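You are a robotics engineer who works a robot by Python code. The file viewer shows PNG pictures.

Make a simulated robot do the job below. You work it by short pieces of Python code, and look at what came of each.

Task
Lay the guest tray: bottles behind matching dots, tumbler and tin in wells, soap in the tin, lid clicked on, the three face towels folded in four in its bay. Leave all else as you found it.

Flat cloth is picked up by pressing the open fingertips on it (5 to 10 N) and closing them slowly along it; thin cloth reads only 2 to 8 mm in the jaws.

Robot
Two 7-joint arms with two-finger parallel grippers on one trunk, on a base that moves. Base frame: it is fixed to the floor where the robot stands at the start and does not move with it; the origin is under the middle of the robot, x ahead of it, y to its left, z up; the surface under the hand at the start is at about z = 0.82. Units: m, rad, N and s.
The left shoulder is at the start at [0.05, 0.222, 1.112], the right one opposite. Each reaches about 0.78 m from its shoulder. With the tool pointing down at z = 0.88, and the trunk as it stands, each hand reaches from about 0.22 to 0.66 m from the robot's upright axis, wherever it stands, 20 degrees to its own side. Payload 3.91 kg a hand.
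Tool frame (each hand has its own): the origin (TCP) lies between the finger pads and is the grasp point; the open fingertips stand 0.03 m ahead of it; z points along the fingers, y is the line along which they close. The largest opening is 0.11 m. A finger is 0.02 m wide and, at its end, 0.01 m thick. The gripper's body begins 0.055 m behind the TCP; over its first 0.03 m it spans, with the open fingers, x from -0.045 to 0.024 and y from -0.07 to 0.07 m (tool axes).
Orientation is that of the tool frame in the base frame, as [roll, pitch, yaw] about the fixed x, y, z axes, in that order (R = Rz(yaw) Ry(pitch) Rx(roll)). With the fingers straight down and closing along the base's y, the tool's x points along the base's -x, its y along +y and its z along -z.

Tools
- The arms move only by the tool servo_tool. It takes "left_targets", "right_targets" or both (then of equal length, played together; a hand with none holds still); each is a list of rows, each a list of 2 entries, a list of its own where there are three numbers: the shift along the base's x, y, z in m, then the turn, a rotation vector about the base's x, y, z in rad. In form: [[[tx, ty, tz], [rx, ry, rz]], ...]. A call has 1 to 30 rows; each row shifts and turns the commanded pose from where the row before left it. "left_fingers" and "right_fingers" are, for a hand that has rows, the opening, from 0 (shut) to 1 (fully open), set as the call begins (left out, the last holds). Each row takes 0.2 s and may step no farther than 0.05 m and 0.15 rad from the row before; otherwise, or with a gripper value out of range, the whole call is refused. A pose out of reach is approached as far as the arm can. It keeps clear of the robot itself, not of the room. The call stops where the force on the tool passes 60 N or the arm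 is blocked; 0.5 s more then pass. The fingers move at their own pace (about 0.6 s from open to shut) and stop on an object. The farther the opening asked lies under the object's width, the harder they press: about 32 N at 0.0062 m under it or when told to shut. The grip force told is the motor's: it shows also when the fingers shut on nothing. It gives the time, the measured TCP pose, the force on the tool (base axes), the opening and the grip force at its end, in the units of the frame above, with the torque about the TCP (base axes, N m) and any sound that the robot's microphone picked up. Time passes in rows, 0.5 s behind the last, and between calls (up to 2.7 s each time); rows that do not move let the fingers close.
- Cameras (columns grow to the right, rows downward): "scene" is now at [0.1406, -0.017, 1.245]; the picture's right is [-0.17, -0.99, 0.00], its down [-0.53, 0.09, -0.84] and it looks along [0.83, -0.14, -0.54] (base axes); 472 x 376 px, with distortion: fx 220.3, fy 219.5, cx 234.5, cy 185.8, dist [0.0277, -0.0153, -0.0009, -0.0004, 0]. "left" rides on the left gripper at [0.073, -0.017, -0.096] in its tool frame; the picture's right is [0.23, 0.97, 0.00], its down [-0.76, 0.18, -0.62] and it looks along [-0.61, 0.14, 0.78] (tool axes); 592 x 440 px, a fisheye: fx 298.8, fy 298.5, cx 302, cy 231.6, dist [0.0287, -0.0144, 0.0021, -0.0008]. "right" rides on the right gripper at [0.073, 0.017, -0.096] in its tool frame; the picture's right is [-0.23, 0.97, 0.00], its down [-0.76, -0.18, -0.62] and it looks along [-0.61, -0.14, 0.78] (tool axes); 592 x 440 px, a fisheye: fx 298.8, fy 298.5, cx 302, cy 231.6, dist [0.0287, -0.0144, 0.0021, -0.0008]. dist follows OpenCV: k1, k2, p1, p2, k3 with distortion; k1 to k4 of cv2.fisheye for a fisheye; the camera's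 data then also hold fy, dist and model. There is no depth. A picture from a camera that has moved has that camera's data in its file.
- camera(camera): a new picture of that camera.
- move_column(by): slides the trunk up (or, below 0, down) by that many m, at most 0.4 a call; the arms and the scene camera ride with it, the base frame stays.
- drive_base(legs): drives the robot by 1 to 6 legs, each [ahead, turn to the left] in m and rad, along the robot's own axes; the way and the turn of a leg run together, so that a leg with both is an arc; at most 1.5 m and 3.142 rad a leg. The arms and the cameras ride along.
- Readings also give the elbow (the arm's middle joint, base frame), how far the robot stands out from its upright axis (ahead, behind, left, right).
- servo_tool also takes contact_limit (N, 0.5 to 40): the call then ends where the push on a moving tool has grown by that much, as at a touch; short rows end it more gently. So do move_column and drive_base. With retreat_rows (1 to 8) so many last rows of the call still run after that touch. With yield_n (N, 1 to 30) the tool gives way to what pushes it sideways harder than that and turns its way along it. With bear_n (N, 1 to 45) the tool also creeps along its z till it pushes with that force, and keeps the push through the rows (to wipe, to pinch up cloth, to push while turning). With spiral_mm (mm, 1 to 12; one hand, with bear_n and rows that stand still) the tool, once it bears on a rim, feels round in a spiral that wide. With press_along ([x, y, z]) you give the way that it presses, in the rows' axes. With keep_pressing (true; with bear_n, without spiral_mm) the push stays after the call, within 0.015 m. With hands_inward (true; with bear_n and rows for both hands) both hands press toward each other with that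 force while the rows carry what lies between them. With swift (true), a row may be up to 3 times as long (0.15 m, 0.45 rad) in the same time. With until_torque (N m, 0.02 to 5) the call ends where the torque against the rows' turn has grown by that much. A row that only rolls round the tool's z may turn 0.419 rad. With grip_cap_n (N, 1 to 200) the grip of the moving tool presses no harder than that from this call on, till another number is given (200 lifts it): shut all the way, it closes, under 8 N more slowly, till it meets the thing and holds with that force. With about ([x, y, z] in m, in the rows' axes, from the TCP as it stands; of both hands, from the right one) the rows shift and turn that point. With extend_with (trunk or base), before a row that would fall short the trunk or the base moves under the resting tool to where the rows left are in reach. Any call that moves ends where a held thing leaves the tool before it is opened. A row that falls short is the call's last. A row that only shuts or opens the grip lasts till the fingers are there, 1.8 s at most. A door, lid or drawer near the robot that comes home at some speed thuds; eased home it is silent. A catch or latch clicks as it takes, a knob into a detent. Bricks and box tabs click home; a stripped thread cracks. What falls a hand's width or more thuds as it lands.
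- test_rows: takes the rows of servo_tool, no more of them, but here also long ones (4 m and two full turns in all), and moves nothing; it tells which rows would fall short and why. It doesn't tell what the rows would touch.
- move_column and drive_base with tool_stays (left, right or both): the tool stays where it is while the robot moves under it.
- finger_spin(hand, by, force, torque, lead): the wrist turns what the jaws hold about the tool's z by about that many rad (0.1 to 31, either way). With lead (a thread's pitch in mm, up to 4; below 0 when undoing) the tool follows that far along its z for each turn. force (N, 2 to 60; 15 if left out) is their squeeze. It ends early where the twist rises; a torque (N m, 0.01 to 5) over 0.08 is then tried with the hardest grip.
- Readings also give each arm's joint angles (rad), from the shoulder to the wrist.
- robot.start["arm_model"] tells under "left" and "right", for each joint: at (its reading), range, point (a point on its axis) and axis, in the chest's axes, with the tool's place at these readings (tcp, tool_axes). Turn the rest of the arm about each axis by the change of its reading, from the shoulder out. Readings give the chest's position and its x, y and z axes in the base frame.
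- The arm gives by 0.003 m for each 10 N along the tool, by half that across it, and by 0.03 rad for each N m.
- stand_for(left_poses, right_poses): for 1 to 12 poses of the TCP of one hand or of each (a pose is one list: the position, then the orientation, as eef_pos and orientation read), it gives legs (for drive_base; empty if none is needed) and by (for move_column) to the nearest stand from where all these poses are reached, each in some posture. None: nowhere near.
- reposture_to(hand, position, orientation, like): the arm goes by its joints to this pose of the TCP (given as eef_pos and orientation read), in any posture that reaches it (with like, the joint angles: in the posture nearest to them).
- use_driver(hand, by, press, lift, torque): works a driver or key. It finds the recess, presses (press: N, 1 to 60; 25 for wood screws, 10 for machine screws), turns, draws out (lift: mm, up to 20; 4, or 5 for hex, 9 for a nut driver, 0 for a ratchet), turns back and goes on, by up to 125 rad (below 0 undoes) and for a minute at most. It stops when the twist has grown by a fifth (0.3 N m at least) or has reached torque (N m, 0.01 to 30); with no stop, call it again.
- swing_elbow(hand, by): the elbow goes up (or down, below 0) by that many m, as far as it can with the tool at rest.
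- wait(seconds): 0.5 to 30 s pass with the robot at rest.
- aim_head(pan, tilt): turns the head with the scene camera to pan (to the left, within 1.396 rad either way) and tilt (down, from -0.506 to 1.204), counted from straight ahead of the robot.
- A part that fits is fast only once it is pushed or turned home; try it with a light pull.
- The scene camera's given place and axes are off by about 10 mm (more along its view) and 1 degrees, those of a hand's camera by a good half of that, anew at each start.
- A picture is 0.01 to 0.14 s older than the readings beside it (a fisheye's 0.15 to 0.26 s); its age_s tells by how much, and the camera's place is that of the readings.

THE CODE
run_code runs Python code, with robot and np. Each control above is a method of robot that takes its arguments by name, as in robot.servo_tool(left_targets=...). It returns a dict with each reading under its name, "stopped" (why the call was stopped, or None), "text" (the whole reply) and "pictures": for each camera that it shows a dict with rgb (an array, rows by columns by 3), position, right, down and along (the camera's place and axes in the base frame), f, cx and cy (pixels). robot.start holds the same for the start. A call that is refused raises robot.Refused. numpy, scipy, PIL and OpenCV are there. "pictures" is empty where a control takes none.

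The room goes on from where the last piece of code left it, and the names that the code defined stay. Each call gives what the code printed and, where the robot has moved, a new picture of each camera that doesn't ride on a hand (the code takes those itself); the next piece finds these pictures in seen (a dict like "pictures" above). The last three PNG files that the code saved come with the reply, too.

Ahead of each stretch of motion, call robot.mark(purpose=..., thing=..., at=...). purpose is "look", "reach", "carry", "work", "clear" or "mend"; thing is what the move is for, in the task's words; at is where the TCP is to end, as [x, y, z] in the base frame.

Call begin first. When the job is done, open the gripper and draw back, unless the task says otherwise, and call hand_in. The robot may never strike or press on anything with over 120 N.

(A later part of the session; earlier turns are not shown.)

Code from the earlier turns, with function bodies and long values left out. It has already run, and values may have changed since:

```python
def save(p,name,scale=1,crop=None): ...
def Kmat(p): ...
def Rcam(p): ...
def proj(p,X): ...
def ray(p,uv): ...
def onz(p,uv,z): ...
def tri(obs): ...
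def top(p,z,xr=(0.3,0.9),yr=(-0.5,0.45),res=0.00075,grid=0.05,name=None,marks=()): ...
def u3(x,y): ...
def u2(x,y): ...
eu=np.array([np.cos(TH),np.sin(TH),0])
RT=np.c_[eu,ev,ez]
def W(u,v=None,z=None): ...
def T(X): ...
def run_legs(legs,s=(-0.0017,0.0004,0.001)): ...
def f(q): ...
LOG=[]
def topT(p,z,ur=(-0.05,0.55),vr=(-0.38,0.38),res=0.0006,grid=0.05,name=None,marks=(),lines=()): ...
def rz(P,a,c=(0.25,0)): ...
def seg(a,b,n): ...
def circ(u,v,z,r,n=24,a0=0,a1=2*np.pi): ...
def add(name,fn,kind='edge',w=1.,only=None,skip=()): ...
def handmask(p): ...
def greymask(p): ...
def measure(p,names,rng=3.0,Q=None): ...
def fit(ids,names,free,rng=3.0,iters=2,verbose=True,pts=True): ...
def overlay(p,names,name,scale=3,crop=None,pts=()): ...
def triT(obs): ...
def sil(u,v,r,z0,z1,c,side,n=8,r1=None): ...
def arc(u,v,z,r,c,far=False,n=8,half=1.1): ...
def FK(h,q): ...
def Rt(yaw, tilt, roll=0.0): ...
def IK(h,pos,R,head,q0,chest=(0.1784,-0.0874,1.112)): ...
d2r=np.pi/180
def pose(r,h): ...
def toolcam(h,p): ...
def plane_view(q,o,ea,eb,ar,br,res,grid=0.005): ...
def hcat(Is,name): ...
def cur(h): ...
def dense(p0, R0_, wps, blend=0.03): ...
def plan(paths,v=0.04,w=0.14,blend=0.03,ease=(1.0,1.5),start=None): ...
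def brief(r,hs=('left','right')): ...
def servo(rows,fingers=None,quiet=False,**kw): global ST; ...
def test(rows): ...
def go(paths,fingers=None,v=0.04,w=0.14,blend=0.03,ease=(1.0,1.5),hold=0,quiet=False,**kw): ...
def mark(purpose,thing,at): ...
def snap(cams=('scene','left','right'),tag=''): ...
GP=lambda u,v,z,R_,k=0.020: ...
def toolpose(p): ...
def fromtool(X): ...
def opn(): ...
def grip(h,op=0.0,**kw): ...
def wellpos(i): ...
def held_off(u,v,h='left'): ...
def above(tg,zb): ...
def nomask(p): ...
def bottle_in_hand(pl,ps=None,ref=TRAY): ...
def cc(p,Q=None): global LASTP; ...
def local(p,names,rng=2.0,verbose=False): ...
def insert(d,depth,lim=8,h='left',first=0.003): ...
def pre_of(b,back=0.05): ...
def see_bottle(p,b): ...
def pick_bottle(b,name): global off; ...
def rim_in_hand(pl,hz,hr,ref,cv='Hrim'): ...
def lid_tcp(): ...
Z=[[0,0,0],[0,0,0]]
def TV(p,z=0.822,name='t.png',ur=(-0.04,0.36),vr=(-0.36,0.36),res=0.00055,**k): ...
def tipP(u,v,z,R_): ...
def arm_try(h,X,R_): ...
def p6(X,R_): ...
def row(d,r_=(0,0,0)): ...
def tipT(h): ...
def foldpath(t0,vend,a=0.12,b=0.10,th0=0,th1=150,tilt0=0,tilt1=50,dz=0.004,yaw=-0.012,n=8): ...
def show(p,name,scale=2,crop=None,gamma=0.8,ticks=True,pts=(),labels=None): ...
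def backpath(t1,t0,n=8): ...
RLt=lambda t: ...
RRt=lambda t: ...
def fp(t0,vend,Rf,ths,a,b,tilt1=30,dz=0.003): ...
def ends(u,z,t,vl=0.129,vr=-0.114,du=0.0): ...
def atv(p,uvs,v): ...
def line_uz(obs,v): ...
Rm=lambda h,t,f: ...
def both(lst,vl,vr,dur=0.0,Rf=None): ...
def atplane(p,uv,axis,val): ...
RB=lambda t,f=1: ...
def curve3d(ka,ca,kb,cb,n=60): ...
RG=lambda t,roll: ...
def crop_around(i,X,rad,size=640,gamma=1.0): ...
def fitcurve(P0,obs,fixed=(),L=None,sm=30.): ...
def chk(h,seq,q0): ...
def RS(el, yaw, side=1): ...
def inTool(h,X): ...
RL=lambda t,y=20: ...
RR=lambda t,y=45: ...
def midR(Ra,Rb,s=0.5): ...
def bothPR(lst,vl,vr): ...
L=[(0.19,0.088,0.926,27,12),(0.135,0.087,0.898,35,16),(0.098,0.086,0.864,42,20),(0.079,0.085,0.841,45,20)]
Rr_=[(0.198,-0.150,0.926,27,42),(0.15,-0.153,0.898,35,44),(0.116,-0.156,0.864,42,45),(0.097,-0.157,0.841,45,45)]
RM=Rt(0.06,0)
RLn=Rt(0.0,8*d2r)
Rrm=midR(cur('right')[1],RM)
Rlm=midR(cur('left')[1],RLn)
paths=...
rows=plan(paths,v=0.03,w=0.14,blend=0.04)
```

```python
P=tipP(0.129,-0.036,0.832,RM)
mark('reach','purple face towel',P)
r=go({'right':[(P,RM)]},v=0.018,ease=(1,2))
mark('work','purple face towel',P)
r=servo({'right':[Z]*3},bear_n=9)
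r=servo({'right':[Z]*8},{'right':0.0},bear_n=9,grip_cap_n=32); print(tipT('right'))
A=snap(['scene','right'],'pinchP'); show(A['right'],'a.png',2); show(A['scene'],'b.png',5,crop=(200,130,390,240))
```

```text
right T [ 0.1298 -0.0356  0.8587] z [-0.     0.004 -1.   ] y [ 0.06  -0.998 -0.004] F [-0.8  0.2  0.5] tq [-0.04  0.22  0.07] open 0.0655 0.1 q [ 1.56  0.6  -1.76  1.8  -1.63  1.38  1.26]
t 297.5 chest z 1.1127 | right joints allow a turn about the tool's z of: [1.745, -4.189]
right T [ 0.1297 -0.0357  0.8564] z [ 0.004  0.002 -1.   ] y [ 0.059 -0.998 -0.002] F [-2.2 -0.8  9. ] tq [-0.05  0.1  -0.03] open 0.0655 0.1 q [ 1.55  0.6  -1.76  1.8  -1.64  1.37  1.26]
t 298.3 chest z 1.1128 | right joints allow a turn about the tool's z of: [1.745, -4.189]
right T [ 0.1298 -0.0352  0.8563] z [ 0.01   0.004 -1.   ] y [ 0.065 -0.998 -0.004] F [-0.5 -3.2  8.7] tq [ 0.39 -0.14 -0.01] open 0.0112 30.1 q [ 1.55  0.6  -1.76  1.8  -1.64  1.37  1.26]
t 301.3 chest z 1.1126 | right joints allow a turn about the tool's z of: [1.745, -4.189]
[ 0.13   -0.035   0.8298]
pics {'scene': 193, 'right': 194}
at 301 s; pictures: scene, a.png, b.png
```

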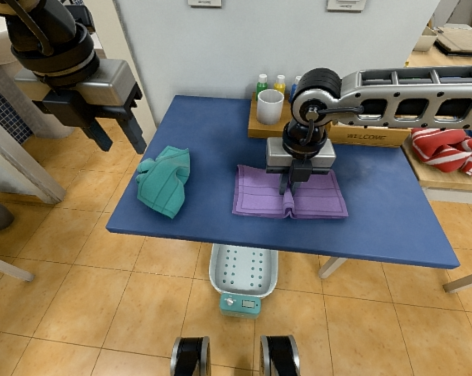

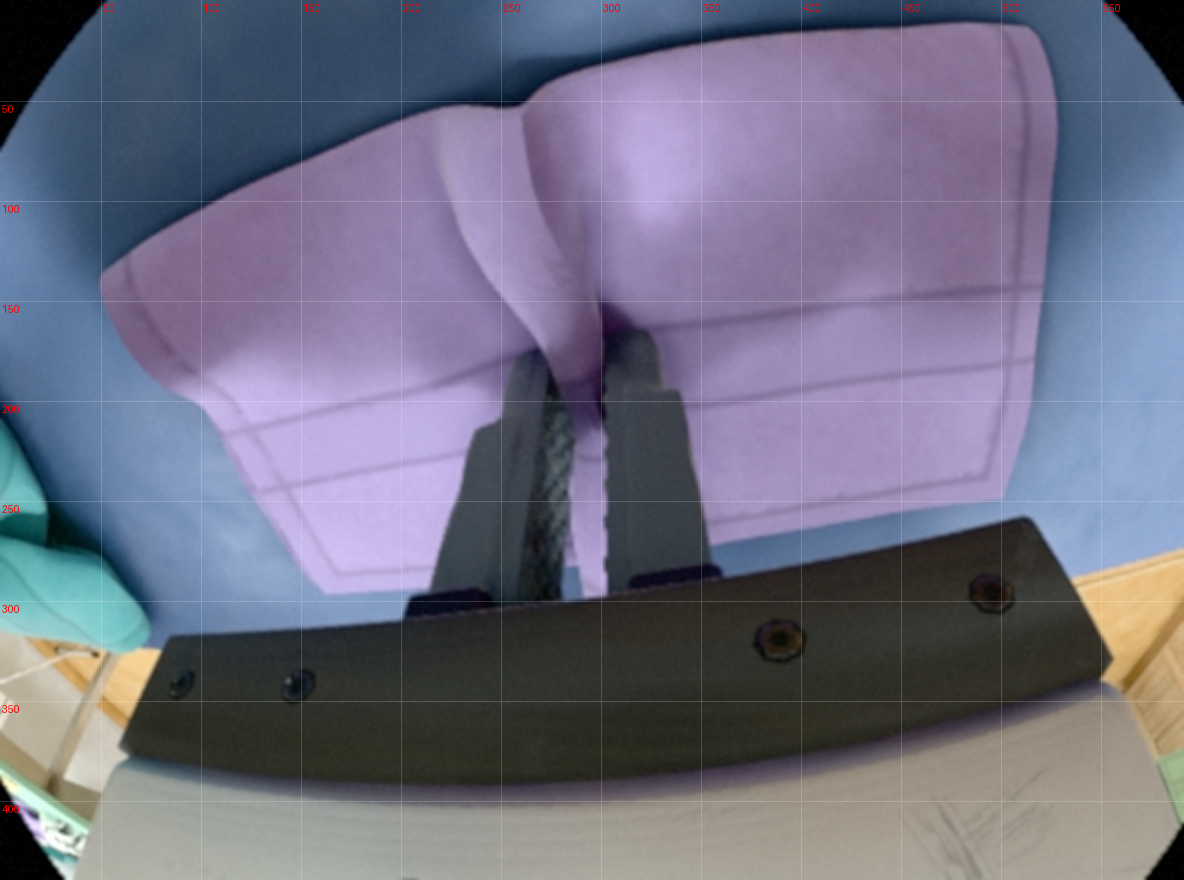

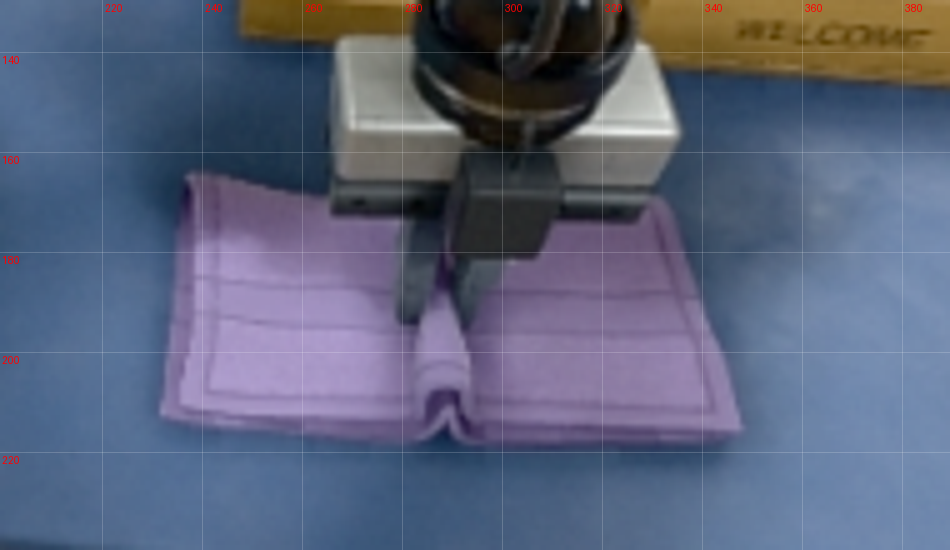

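```python
p_,R_=cur('right')
wp=[((0.13,-0.037,0.90),RM),((0.145,-0.06,0.975),RG(3,10)),((0.25,-0.215,1.02),RG(22,65)),((0.36,-0.243,1.02),RG(38,90)),((0.448,-0.243,0.995),RG(46,90))]
path=[(tipP(*x,R_),R_) for x,R_ in wp]
rows=plan({'right':path},v=0.024,w=0.12,blend=0.04,ease=(2,3))
if 'every row' in test(rows)['text']:
    mark('carry','purple face towel',path[-1][0])
    r=servo(rows); print(tipT('right'))
    A=snap(['scene','right'],'overbayP'); show(A['right'],'a.png',2,gamma=1.0); show(A['scene'],'b.png',8,crop=(300,10,420,150))
```

```text
test 26 rows: every row is in reach
right T [ 0.4288 -0.2432  1.0073] z [ 0.717  0.002 -0.697] y [-0.697  0.014 -0.717] F [ 0.5 -1.2  0.2] tq [0.1  0.38 0.06] open 0.0094 25.2 q [ 1.63  0.74 -1.58  1.04 -1.93  0.9   2.13]
t 307.0 chest z 1.1132 | right joints allow a turn about the tool's z of: [0.873, -5.061]
[ 0.4478 -0.2431  0.9888]
pics {'scene': 195, 'right': 196}
at 307 s; pictures: scene, a.png, b.png
```

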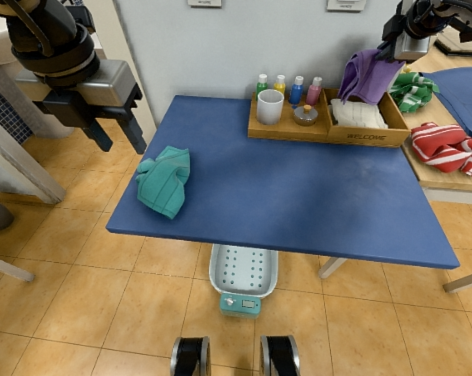

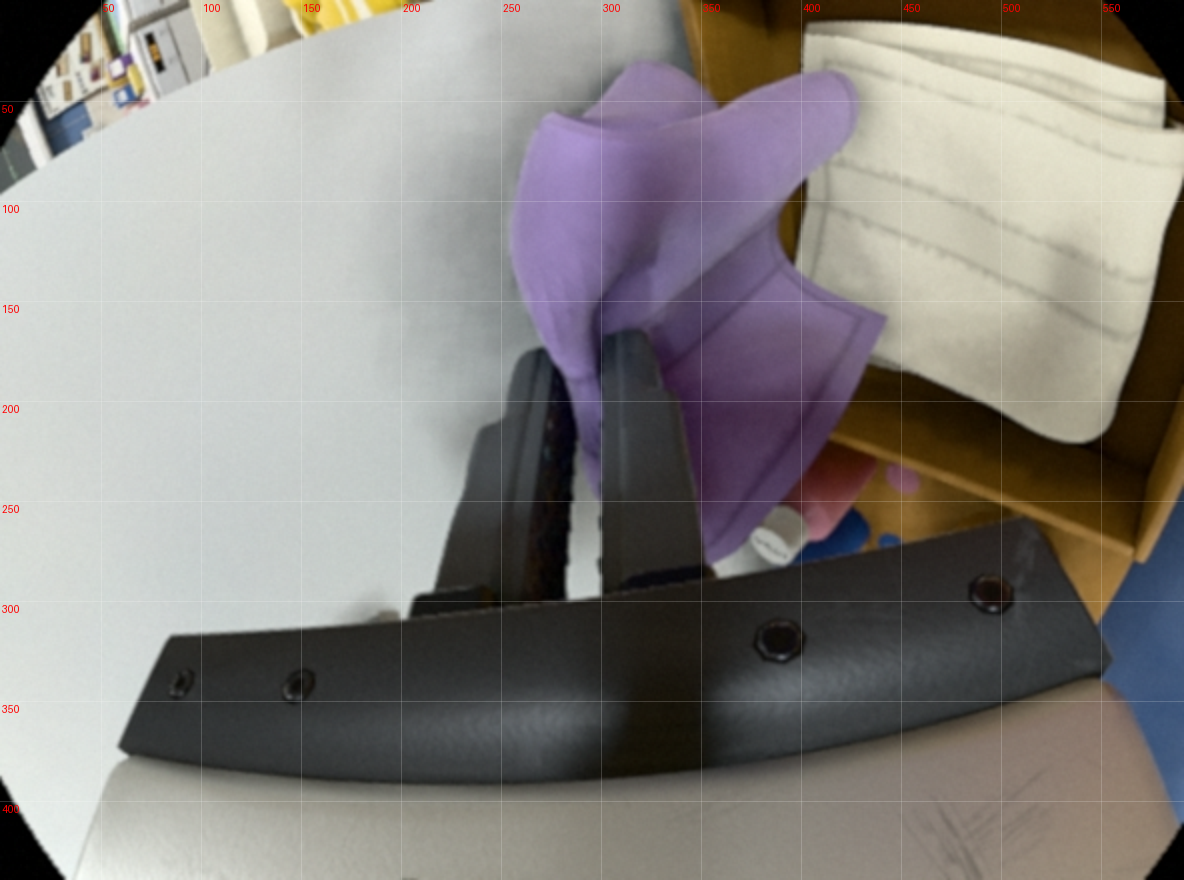

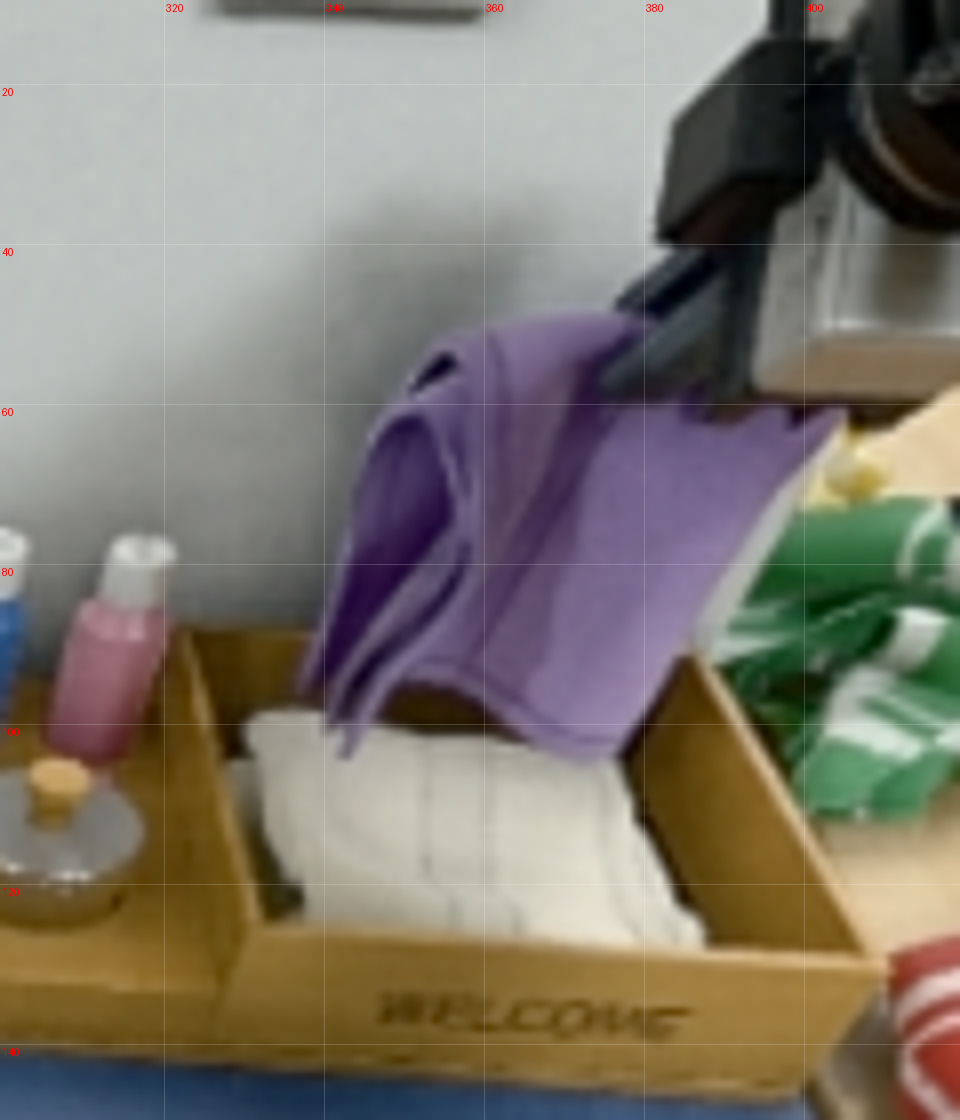

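```python
A=snap(['scene','right'],'overbayP2'); hcat([show(A['right'],None,3.5,crop=(230,10,470,290),gamma=0.8),show(A['scene'],None,10,crop=(325,35,415,125))],'a.png')
print('near left corner',triT([(195,(342.5,104)),(196,(442,158))]))
print('near right tube',triT([(195,(373,104.5)),(196,(427,52))]))
print('near mid',triT([(195,(353,95)),(196,(388,125))]))
print('far tube',atplane(LOG[196],np.array([[325,31],[350,45]]),2,0.895))
```

```text
pics {'scene': 197, 'right': 198}
near left corner (array([ 0.4328, -0.2015,  0.8611]), [[0.4, 0.7], [-2.0, 1.7]])
near right tube (array([ 0.4375, -0.284 ,  0.8631]), [[0.0, 0.0], [-0.1, 0.2]])
near mid (array([ 0.4684, -0.231 ,  0.8736]), [[-0.3, -0.6], [2.0, -1.7]])
far tube [[ 0.4953 -0.3072  0.895 ]
 [ 0.4765 -0.2951  0.895 ]]
at 307 s; pictures: a.png
```

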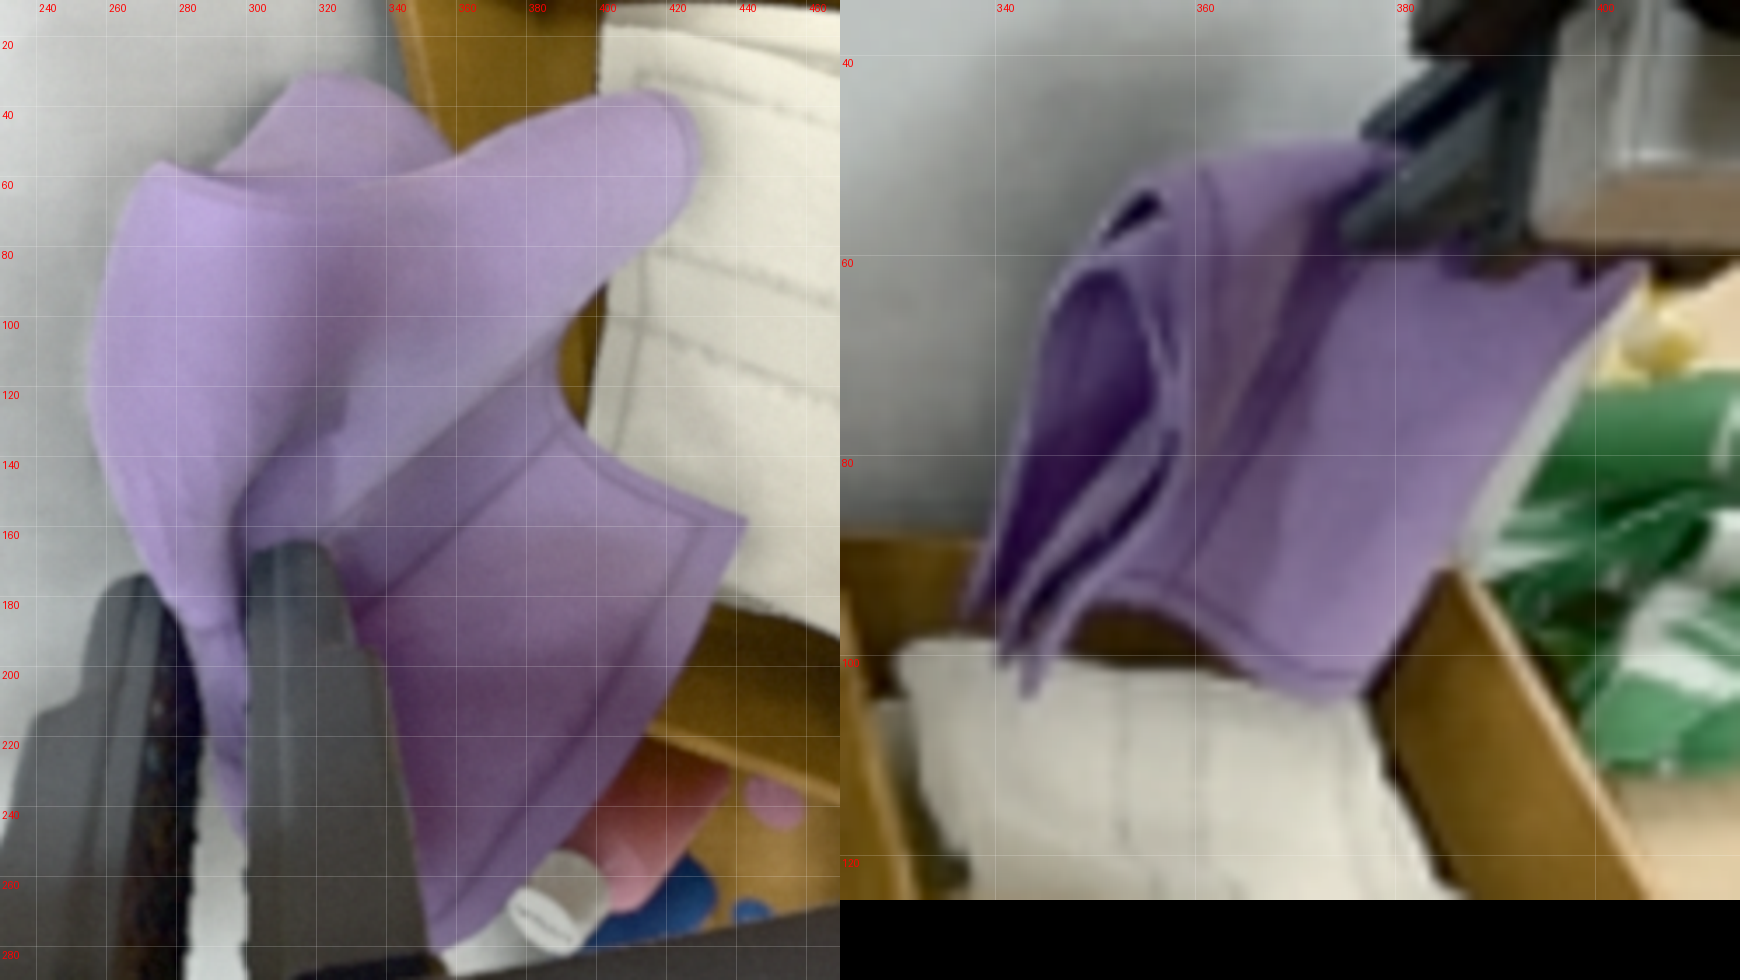

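```python
wp=[(0.466,0.993,48),(0.465,0.979,50),(0.455,0.972,50),(0.42,0.963,46),(0.385,0.942,40),(0.358,0.911,33),(0.346,0.885,27)]
path=[(tipP(u,-0.243,z,RG(t,90)),RG(t,90)) for u,z,t in wp]
rows=plan({'right':path},v=0.014,w=0.08,blend=0.012)
if 'every row' in test(rows)['text']:
    mark('carry','purple face towel',path[-1][0])
    r=servo(rows); print(tipT('right'))
    A=snap(['scene','right'],'layP'); show(A['right'],'a.png',2,gamma=1.0); show(A['scene'],'b.png',8,crop=(300,40,420,150))
```

```text
test 14 rows: every row is in reach
right T [ 0.3337 -0.2433  0.9089] z [ 0.452 -0.009 -0.892] y [-0.892  0.006 -0.453] F [ 1.5 -0.8  0.3] tq [0.19 0.3  0.07] open 0.0091 24.0 q [ 1.56  0.89 -1.66  1.34 -1.84  1.09  2.23]
t 310.4 chest z 1.1125 | right joints allow a turn about the tool's z of: [0.698, -5.236]
[ 0.3457 -0.2436  0.8853]
pics {'scene': 199, 'right': 200}
at 311 s; pictures: scene, a.png, b.png
```

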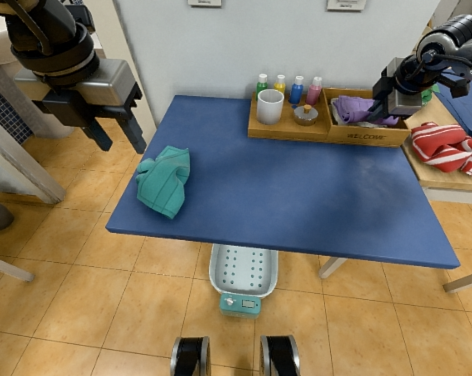

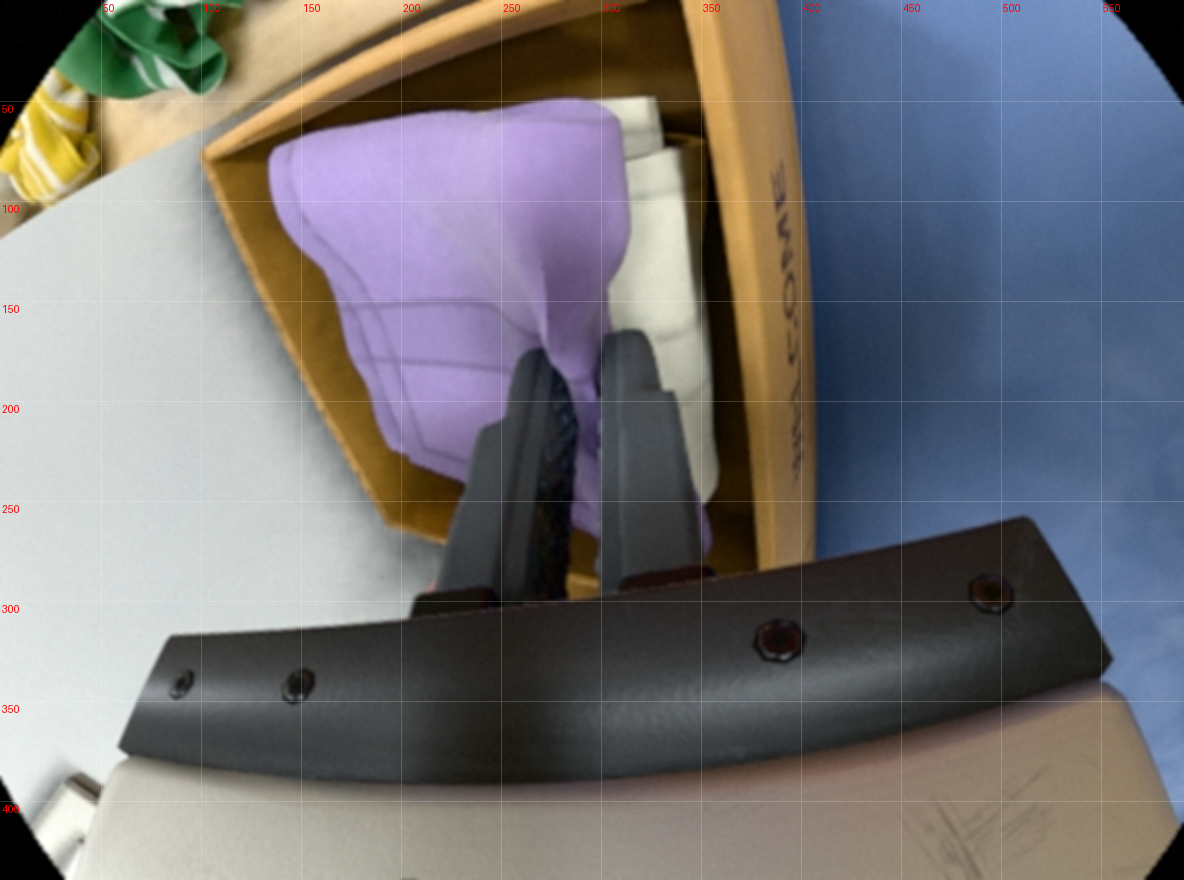

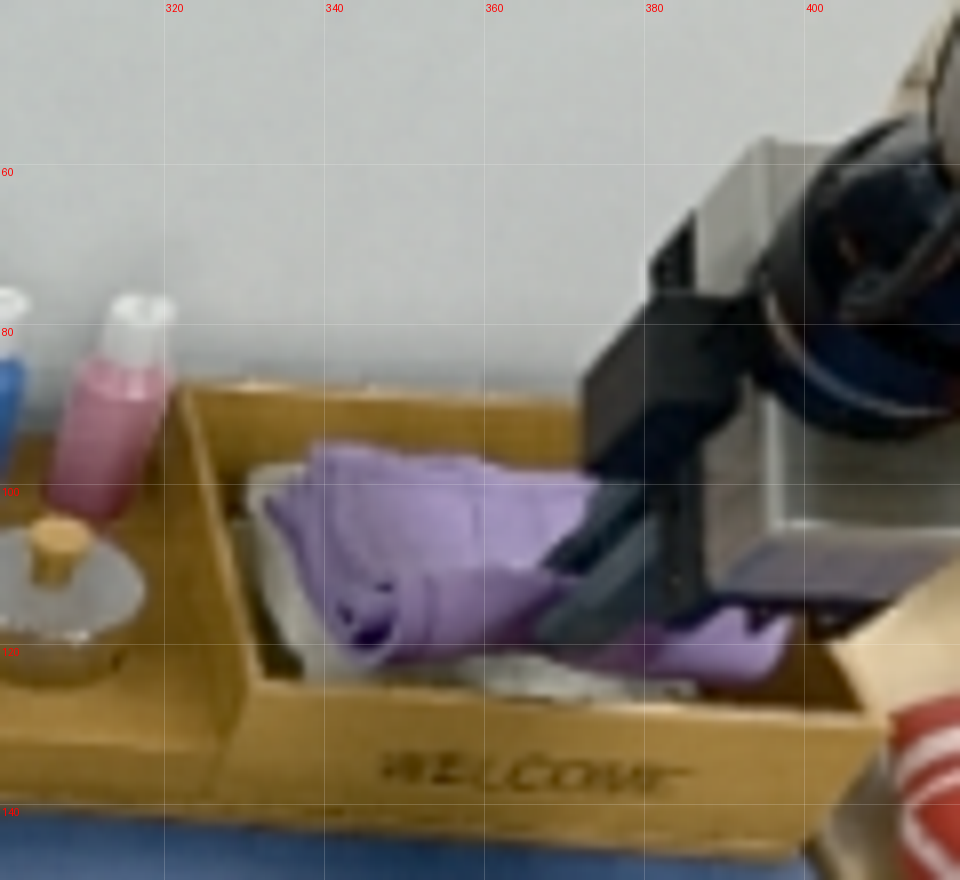

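```python
R_=RG(19,90); P=tipP(0.344,-0.243,0.876,R_)
r=go({'right':[(P,R_)]},v=0.008,w=0.08,ease=(0.5,1)); print(tipT('right'))
mark('clear','purple face towel',P)
r=servo({'right':[row([0.001,0,0.002]),Z]},{'right':0.030}); print(tipT('right'))
A=snap(['scene','right'],'relP2'); show(A['right'],'a.png',2,gamma=1.0); show(A['scene'],'b.png',8,crop=(300,40,420,150))
```

```text
right T [ 0.3356 -0.2425  0.9019] z [ 0.33  -0.002 -0.944] y [-0.944  0.013 -0.33 ] F [ 0.1 -1.5  1.9] tq [0.17 0.15 0.04] open 0.0091 23.8 q [ 1.55  0.81 -1.65  1.18 -1.72  1.19  2.11]
t 311.4 chest z 1.1125 | right joints allow a turn about the tool's z of: [0.873, -5.061]
[ 0.3444 -0.2426  0.8769]
right T [ 0.3365 -0.2423  0.9026] z [ 0.33  -0.002 -0.944] y [-0.944  0.013 -0.33 ] F [-1.  -1.6  1.9] tq [0.25 0.22 0.03] open 0.0299 0.1 q [ 1.55  0.81 -1.65  1.18 -1.72  1.19  2.11]
t 311.9 chest z 1.1124 | right joints allow a turn about the tool's z of: [0.873, -5.061]
[ 0.3452 -0.2423  0.8776]
pics {'scene': 201, 'right': 202}
at 312 s; pictures: scene, a.png, b.png
```

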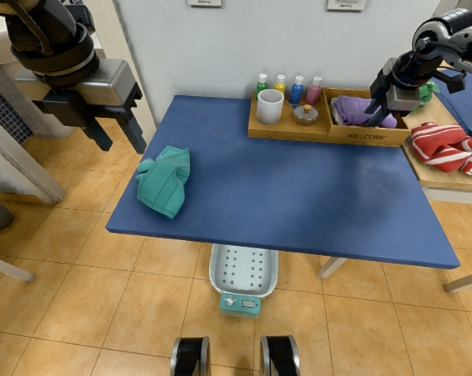

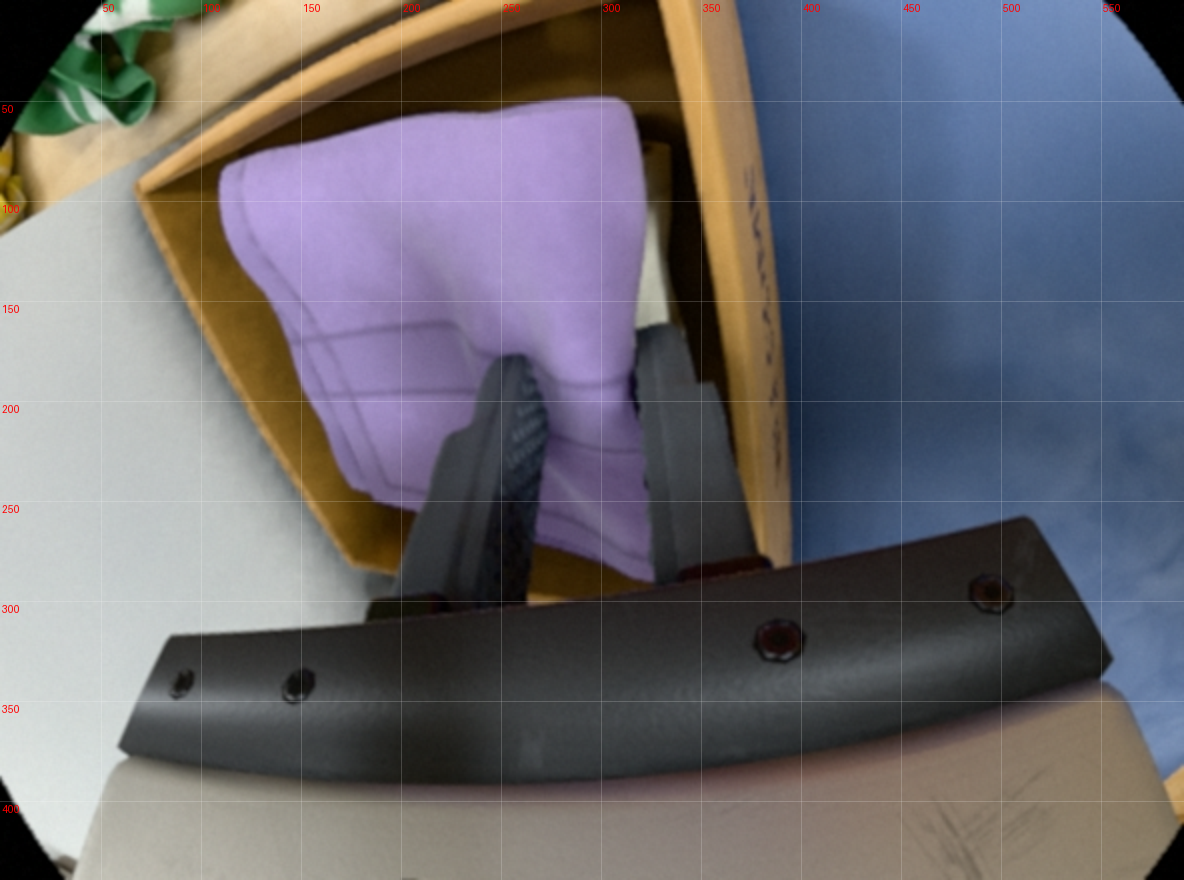

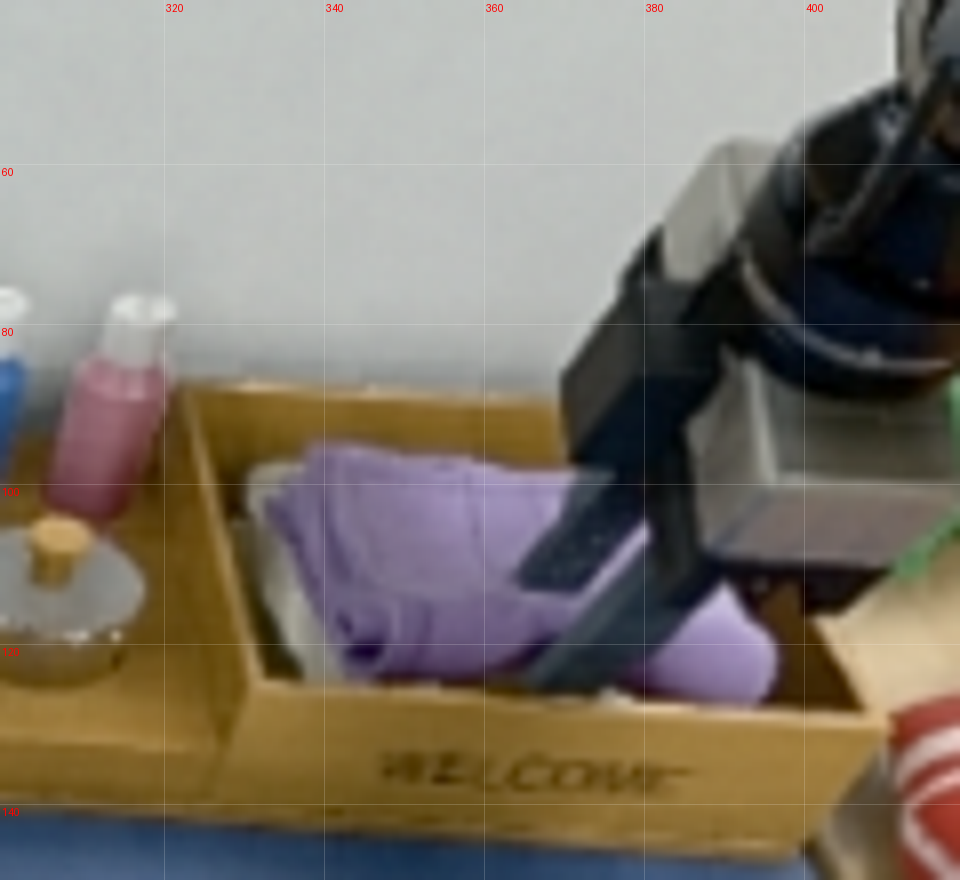

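```python
p_,R_=cur('right')
R2=RG(17,85); P2=tipP(0.30,-0.242,0.965,R2)
mark('clear','purple face towel',P2)
r=go({'right':[(p_-0.012*R_[:,2],R_),(p_-0.04*R_[:,2]-0.006*eu,R_),(P2,R2)]},v=0.022,ease=(2.5,1.5),blend=0.01); print(tipT('right'))
A=snap(['scene','right'],'stack2'); show(A['right'],'a.png',2,gamma=1.1); show(A['scene'],'b.png',8,crop=(300,50,420,150)); TV(A['right'],0.872,'c.png',ur=(0.29,0.51),vr=(-0.36,-0.13),res=0.0003)
```

```text
right T [ 0.2921 -0.2423  0.9909] z [ 0.288 -0.003 -0.958] y [-0.955 -0.075 -0.287] F [ 1.2 -1.5  0.6] tq [0.33 0.54 0.  ] open 0.0299 0.1 q [ 1.74  0.92 -1.64  1.39 -1.65  1.42  2.09]
t 313.7 chest z 1.1126 | right joints allow a turn about the tool's z of: [0.873, -5.061]
[ 0.2998 -0.2423  0.9655]
pics {'scene': 203, 'right': 204}
at 314 s; pictures: scene, a.png, b.png, c.png
```

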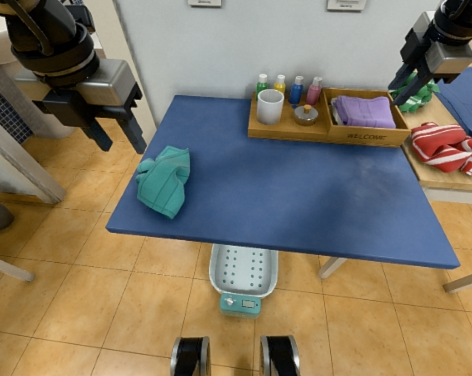

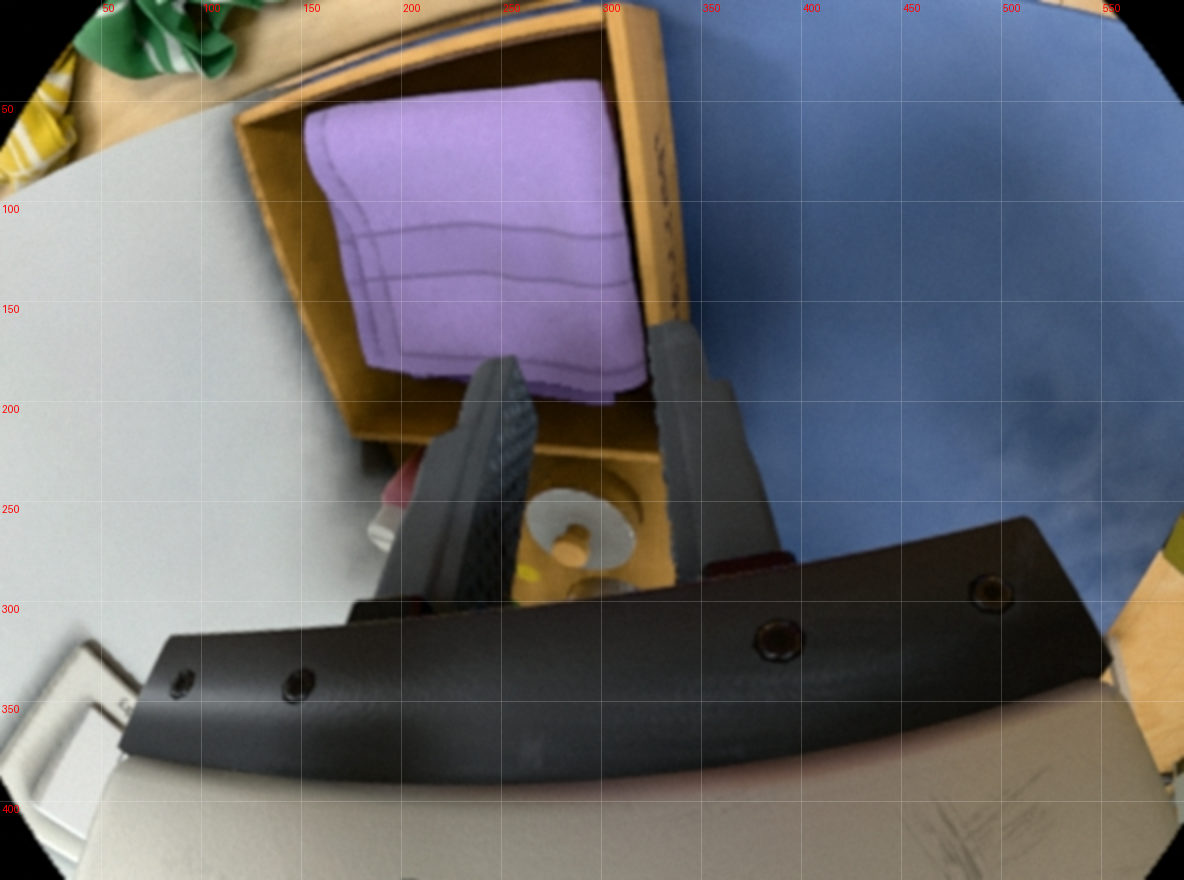

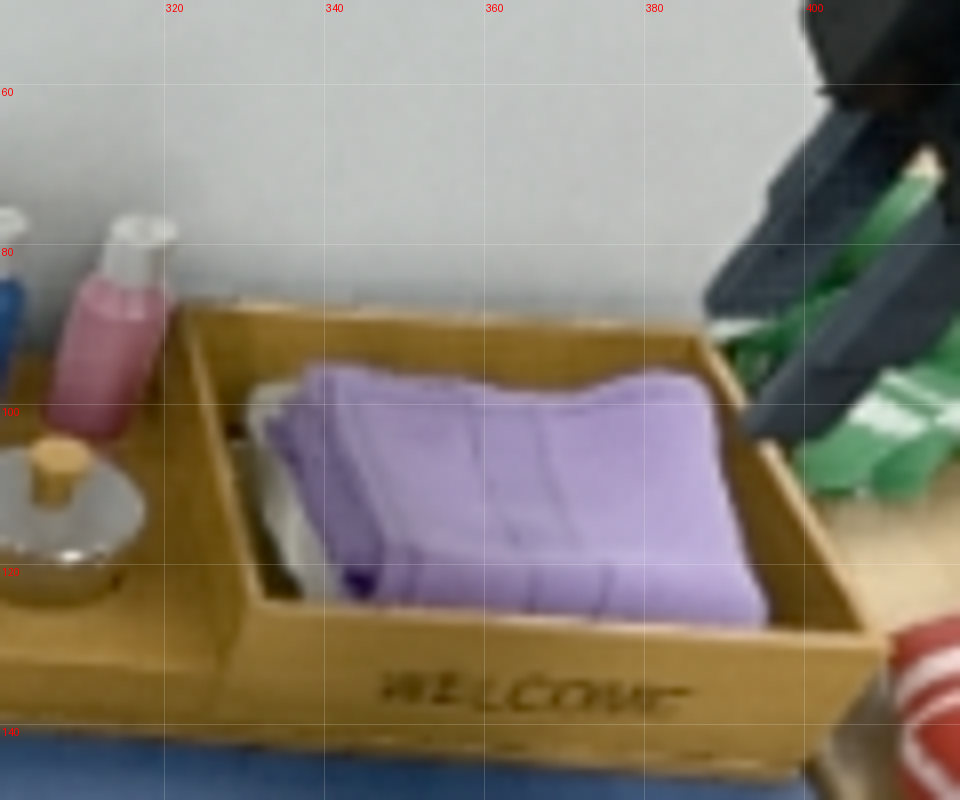

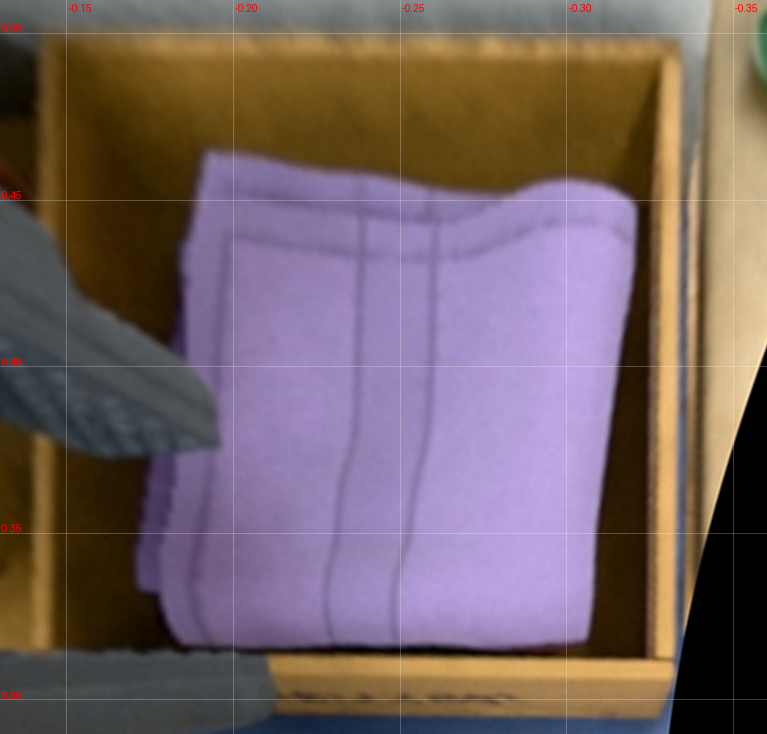

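```python
A=snap(['left'],'teal0')
X0=(0.14,0.255,0.845)
for i in (5,8,58,67,93,99,121,138,191,205):
    p=LOG[i]; q=cc(p); print(i,p['cam'],T(q['position']).round(3))
hcat([crop_around(5,X0,0.14,800),crop_around(8,X0,0.14,800)],'a.png')
hcat([crop_around(58,X0,0.14,800),crop_around(121,X0,0.14,800)],'b.png')
hcat([crop_around(205,X0,0.13,800),crop_around(203,X0,0.14,800)],'c.png')
```

```text
pics {'left': 205}
5 left [-0.044  0.059  1.18 ]
8 left [-0.08   0.168  1.18 ]
58 left [0.331 0.125 1.089]
67 left [0.046 0.111 1.025]
93 left [0.303 0.108 1.04 ]
99 left [0.242 0.227 1.087]
121 left [0.065 0.478 1.087]
138 left [ 0.269 -0.061  1.087]
191 left [0.141 0.266 1.114]
205 left [0.141 0.266 1.114]
at 314 s; pictures: a.png, b.png, c.png
```

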